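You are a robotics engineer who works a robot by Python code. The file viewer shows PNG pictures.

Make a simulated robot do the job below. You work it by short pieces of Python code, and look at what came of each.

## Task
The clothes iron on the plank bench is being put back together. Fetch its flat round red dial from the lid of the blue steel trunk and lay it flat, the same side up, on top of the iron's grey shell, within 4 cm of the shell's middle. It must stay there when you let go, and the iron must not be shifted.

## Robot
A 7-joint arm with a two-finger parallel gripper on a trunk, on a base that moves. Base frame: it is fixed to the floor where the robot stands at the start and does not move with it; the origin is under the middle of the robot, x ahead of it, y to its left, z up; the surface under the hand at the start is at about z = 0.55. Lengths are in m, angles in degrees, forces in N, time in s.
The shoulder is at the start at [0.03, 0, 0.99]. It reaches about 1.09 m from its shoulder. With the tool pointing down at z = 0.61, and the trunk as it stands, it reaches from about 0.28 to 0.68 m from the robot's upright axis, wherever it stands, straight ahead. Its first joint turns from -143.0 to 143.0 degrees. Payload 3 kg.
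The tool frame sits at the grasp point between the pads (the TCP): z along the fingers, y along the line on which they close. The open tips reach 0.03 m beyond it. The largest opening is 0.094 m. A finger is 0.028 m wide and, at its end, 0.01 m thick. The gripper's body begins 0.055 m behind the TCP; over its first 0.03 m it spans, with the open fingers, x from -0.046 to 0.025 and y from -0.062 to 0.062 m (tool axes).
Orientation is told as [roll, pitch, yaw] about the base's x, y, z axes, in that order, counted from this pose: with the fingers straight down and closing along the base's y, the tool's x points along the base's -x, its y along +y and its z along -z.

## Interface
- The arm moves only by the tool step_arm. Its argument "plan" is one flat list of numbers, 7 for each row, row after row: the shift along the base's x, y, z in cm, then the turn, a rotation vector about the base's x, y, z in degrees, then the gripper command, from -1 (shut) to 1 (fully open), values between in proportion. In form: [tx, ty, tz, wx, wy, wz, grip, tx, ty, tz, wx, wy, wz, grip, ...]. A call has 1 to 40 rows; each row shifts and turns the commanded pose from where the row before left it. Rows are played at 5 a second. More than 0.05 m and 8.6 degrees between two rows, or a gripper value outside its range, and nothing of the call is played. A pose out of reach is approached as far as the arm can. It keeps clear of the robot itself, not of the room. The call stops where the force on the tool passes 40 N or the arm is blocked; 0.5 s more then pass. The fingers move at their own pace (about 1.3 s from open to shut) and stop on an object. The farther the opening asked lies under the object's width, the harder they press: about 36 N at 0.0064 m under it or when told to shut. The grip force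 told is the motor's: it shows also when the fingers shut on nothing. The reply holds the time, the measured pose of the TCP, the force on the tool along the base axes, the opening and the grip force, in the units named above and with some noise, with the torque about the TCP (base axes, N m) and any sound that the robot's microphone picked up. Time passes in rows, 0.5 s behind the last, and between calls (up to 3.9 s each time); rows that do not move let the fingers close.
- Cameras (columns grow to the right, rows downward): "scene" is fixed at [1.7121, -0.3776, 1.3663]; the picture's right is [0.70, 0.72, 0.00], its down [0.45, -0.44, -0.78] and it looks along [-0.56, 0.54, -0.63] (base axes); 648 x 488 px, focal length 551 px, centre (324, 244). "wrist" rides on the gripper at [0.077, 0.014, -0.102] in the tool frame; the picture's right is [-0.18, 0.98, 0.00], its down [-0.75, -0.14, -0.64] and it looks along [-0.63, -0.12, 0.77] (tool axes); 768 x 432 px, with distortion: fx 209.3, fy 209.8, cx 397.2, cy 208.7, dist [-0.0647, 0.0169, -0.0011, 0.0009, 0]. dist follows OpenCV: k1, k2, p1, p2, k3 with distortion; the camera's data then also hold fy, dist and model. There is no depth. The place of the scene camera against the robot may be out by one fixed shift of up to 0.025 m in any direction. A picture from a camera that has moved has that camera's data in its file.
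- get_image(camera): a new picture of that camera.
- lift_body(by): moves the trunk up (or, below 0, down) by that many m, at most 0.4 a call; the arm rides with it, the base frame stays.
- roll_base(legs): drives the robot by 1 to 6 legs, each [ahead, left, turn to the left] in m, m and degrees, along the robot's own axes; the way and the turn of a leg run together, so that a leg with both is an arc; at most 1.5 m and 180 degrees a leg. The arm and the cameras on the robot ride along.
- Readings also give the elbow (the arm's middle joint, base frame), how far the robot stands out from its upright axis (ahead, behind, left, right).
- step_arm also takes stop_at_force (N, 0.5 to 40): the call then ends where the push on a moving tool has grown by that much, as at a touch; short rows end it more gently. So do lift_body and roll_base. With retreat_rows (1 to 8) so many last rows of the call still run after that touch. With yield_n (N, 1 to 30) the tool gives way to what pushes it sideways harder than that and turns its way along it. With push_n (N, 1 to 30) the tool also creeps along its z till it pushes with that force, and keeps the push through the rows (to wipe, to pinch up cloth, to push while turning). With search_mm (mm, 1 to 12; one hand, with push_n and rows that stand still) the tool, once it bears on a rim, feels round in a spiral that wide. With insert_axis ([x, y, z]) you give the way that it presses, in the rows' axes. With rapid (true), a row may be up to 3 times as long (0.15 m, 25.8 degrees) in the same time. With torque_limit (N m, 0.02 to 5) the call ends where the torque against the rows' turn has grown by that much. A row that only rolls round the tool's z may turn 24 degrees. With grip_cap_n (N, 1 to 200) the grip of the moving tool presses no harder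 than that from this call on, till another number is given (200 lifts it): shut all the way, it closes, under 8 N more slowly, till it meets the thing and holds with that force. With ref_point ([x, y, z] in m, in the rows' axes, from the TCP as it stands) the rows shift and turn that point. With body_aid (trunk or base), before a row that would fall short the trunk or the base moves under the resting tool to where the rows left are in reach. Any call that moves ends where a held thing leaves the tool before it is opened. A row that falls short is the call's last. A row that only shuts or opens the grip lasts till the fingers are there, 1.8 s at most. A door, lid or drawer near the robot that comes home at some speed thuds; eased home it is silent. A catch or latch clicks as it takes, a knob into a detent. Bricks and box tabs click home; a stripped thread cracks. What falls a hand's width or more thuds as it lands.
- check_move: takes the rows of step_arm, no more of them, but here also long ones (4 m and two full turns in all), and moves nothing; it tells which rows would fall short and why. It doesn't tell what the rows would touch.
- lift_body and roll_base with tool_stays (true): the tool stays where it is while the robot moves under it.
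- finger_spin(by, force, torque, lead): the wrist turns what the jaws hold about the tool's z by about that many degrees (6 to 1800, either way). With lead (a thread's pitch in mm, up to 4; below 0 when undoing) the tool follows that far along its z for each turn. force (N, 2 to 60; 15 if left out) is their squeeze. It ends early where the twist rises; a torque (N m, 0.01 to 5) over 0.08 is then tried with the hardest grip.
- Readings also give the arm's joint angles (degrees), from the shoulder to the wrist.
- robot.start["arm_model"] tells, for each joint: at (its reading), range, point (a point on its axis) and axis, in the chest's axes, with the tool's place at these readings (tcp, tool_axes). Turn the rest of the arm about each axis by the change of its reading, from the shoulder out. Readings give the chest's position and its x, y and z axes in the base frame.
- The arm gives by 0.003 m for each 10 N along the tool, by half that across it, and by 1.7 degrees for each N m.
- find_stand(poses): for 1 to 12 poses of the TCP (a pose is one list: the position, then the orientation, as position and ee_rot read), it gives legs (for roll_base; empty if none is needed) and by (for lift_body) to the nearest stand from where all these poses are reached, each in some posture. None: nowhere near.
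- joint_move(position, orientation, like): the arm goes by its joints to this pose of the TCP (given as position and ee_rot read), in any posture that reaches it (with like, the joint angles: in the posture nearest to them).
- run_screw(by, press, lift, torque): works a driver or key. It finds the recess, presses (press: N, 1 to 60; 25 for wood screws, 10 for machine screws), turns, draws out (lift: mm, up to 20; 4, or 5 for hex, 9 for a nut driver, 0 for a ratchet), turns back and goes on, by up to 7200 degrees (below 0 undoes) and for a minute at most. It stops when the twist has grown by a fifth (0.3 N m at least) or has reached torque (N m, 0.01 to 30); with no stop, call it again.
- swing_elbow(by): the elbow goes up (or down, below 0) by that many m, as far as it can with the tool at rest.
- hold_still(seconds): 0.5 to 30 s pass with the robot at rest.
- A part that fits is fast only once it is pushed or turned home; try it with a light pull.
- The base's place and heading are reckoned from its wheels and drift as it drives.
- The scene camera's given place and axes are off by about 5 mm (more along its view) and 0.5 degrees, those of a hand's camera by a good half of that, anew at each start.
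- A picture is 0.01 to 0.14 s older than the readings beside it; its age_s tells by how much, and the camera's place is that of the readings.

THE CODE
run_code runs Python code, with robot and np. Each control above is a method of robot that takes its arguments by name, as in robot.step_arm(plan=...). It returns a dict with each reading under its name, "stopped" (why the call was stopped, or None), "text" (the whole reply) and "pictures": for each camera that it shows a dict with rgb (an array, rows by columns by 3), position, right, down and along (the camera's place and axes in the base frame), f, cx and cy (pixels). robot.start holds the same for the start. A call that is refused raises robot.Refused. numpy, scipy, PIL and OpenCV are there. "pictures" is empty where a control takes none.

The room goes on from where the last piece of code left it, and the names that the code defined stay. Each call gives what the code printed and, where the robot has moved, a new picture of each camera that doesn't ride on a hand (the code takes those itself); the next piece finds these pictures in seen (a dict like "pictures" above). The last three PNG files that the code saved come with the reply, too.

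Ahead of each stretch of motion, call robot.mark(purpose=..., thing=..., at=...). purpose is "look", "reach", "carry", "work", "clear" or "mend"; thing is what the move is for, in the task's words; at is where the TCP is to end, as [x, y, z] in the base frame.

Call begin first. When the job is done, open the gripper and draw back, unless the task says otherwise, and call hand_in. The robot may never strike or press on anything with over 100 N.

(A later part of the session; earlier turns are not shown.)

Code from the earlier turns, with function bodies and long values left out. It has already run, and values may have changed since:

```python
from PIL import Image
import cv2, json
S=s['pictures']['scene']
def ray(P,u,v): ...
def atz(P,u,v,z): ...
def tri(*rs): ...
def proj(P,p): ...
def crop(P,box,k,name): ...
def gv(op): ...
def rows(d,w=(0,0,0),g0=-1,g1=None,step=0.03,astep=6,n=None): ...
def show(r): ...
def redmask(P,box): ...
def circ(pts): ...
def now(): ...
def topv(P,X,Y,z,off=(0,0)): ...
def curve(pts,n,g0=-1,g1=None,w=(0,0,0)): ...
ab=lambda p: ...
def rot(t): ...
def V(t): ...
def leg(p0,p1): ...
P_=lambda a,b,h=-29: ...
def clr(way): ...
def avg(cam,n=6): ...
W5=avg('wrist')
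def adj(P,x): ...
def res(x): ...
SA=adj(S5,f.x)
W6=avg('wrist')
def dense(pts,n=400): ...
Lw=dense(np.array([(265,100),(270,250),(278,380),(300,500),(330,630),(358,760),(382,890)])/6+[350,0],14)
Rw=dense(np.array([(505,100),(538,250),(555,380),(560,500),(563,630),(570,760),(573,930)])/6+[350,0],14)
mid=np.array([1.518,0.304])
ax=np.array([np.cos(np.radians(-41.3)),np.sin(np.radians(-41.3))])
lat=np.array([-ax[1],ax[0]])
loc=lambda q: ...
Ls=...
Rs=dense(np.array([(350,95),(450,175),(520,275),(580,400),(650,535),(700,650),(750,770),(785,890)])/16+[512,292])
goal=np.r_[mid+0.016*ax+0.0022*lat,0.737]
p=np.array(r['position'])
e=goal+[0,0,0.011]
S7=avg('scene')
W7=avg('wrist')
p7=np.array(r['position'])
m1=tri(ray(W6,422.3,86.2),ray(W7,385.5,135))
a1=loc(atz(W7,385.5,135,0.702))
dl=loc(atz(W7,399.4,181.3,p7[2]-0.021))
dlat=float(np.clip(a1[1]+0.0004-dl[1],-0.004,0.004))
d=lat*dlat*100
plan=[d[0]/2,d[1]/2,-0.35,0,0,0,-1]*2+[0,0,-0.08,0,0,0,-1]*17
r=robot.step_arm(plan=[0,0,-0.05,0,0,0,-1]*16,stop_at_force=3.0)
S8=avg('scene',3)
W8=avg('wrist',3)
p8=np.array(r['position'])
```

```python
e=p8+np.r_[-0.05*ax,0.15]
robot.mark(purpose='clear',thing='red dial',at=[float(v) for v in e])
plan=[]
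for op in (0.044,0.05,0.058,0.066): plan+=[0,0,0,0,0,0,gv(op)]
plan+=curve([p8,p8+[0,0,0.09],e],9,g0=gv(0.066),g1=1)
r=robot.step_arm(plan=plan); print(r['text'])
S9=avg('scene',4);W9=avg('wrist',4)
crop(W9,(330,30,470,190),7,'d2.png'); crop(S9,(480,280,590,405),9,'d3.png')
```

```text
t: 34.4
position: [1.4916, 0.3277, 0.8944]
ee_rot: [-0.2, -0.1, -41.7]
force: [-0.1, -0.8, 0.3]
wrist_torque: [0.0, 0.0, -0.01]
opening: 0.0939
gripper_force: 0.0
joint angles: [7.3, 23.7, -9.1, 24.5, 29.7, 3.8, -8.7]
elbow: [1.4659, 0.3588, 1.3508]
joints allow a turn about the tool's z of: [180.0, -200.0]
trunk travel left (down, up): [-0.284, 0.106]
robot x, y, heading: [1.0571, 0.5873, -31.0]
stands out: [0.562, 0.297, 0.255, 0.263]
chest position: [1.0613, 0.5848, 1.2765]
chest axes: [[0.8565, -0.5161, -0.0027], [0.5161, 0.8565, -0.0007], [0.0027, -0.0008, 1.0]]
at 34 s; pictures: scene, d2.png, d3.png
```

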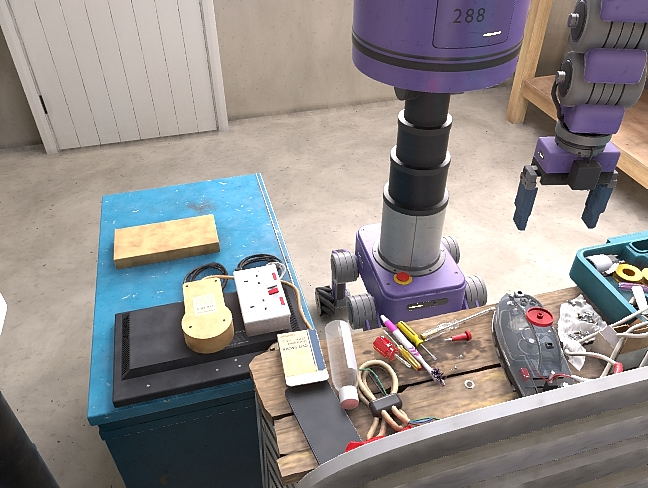

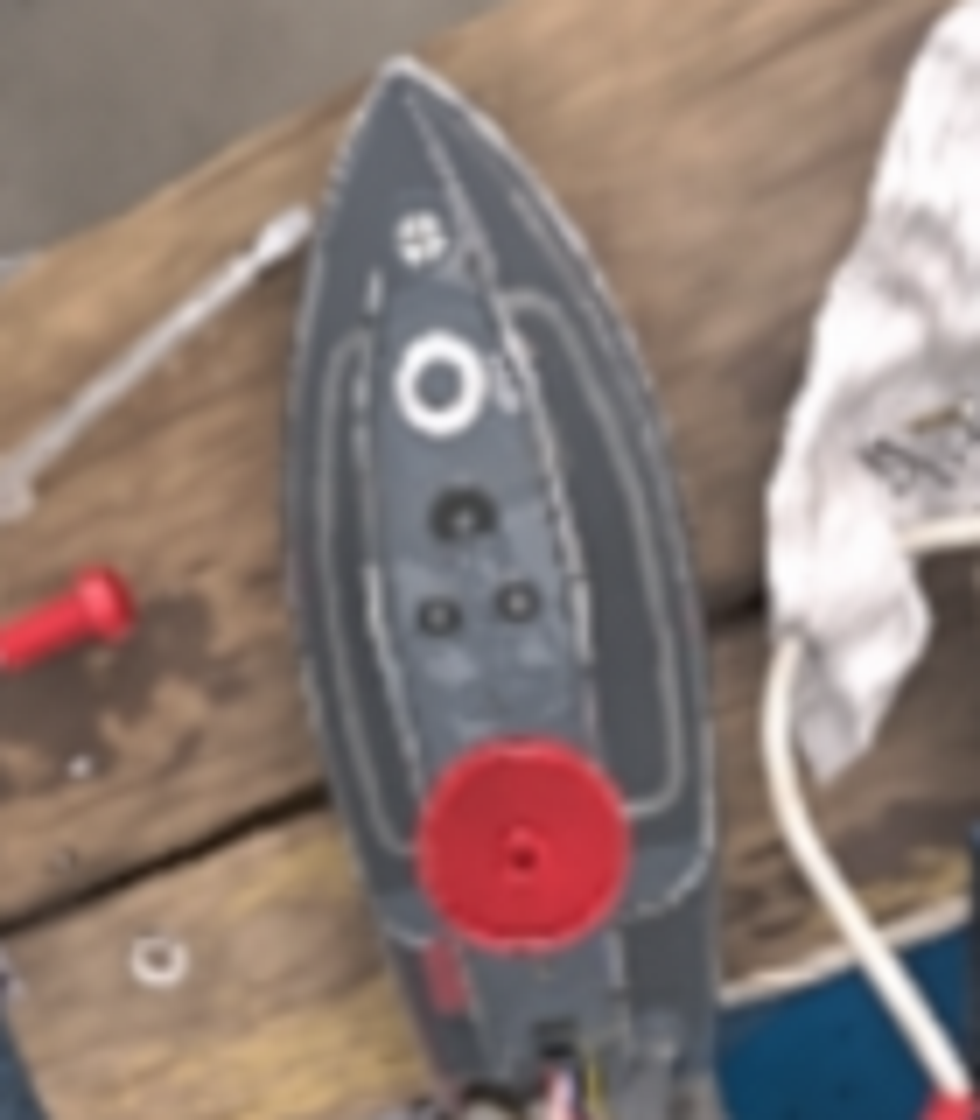

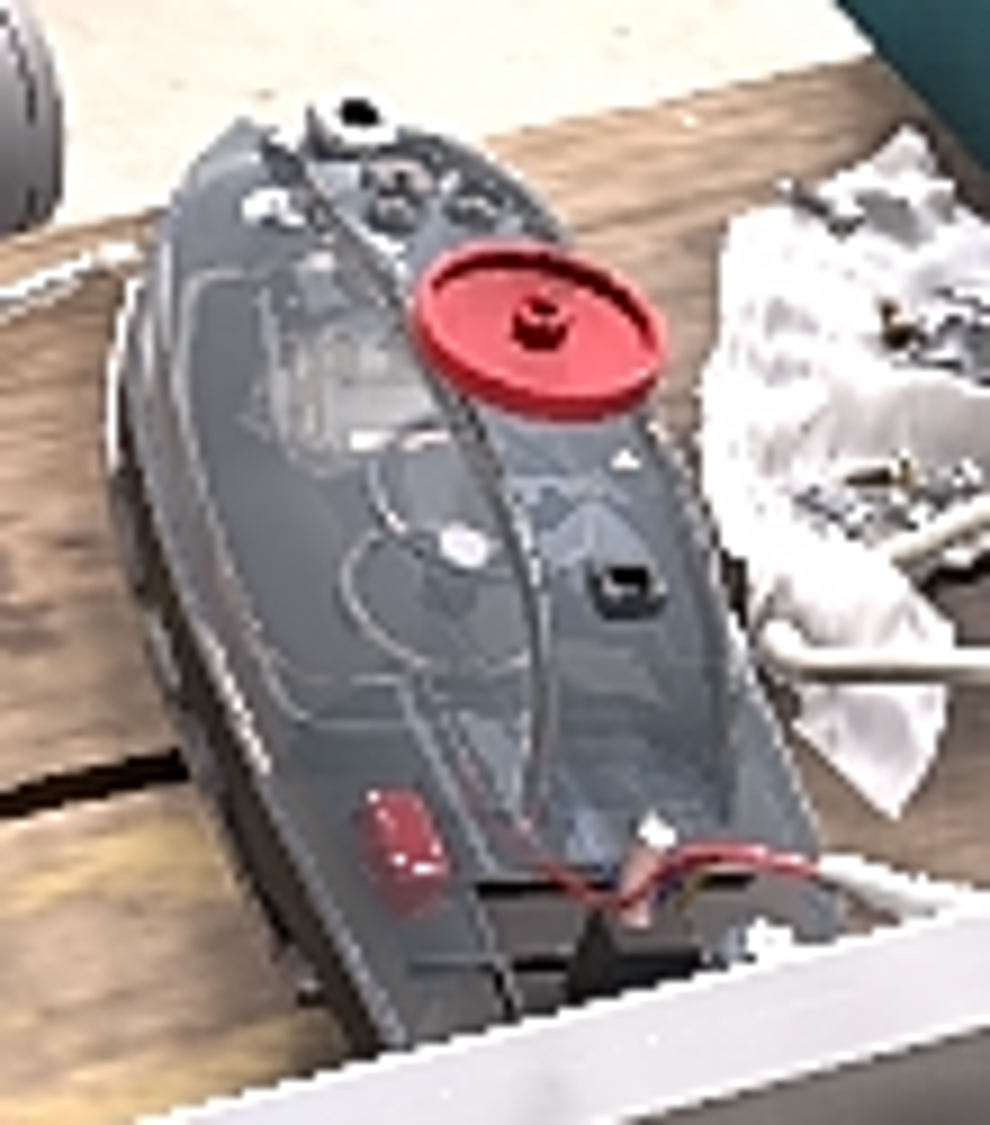

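```python
q,e_=tri(ray(SA,540.3,314.5),ray(W9,330+523/7,30+857/7)); print(loc(q),e_)
print('nose',loc(tri(ray(W5,441,1),ray(W9,330+400/7,30+58/7))[0]), 'rear',loc(atz(W9,330+700/7,30+1120/7,0.645)))
Sx=avg('scene',4)
for P in (S9,Sx): print(redmask(P,(520,303,558,332)).mean(0))
gr=lambda P,b:cv2.cvtColor(P['rgb'],cv2.COLOR_RGB2GRAY)[b[1]:b[3],b[0]:b[2]].astype(np.float32)
print('iron shift px',cv2.phaseCorrelate(gr(S,(490,332,570,396)),gr(Sx,(490,332,570,396))))
Image.fromarray(np.clip(np.abs(S['rgb'].astype(int)-Sx['rgb'])*3,0,255).astype(np.uint8)).resize((1296,976)).save('diff.png')
```

```text
[0.0161 0.0014 0.7167] [5.108646504041068e-05, 5.108646503976562e-05]
nose [-0.116   0.0014  0.6278] rear [0.1394 0.0344 0.645 ]
[540.8953 314.0349]
[540.0676 315.8243]
iron shift px ((-0.0035636510165844015, -0.07483346401651403), 0.8703059777617455)
at 34 s; pictures: diff.png
```

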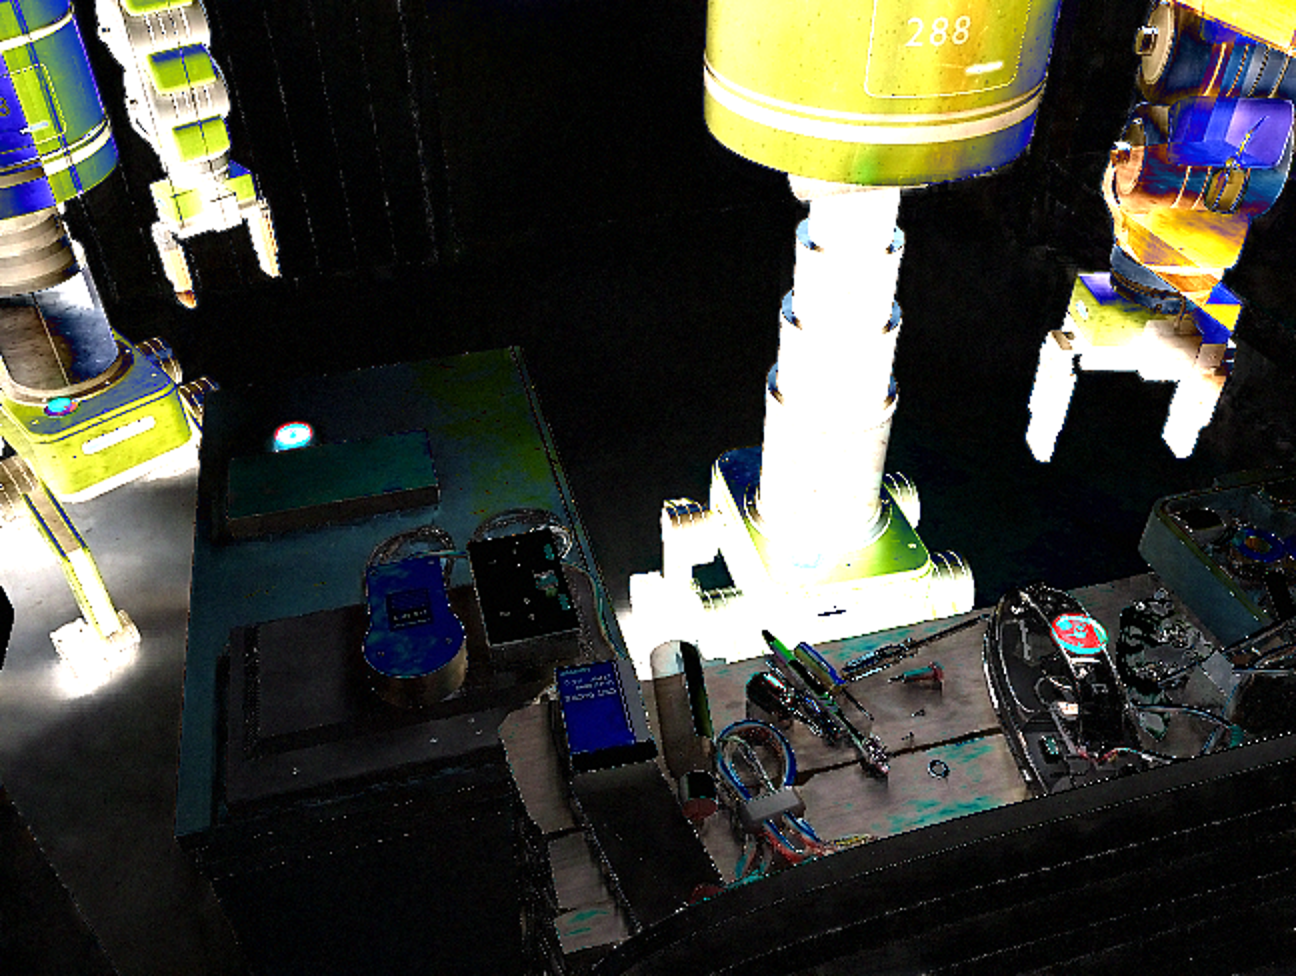

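```python
h=robot.hold_still(seconds=1.5); print(h['text'][:200])
Sy=avg('scene',4)
for P in (S9,Sx,Sy):
    im=P['rgb'][303:332,520:558].astype(int); m=(im[...,0]-im[...,1])>70; print(np.argwhere(m).mean(0),m.sum())
crop(Sy,(480,280,590,405),9,'d3.png')
```

```text
t: 35.9
position: [1.492, 0.3276, 0.8945]
ee_rot: [-0.2, -0.1, -41.7]
force: [0.0, 0.9, -0.3]
mean force: [-0.25, 0.14, -0.12]
wrist_torque: [0.03, -0.01, 0.02]
opening: 0.0939
gripper_force: 0.0
join
[13.7562 19.3134] 402
[13.7736 19.3284] 402
[13.7562 19.3109] 402
at 36 s; pictures: scene, d3.png
```

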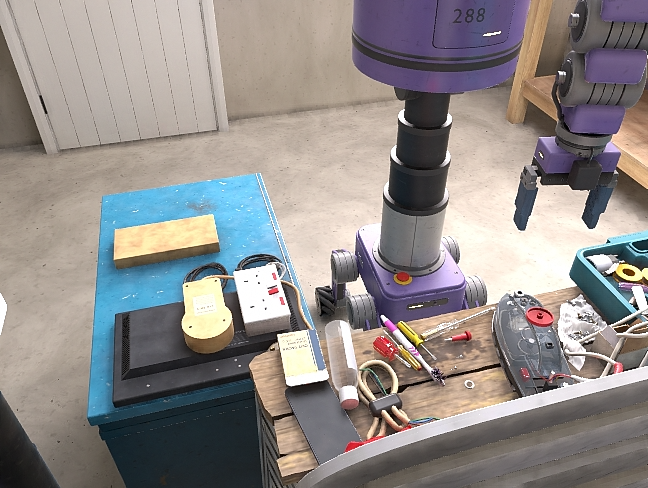

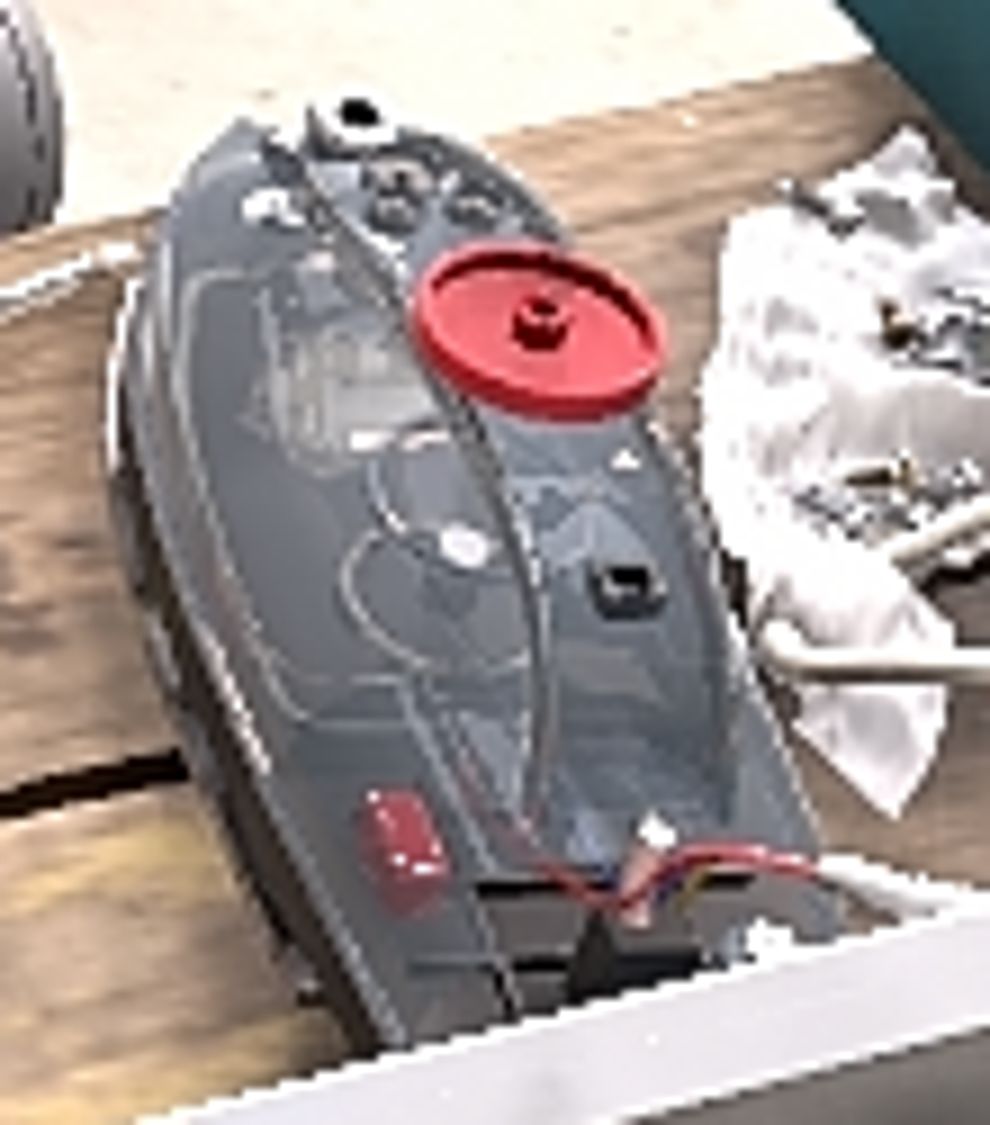

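Request:
hand_in()

```text
Handed in.
```

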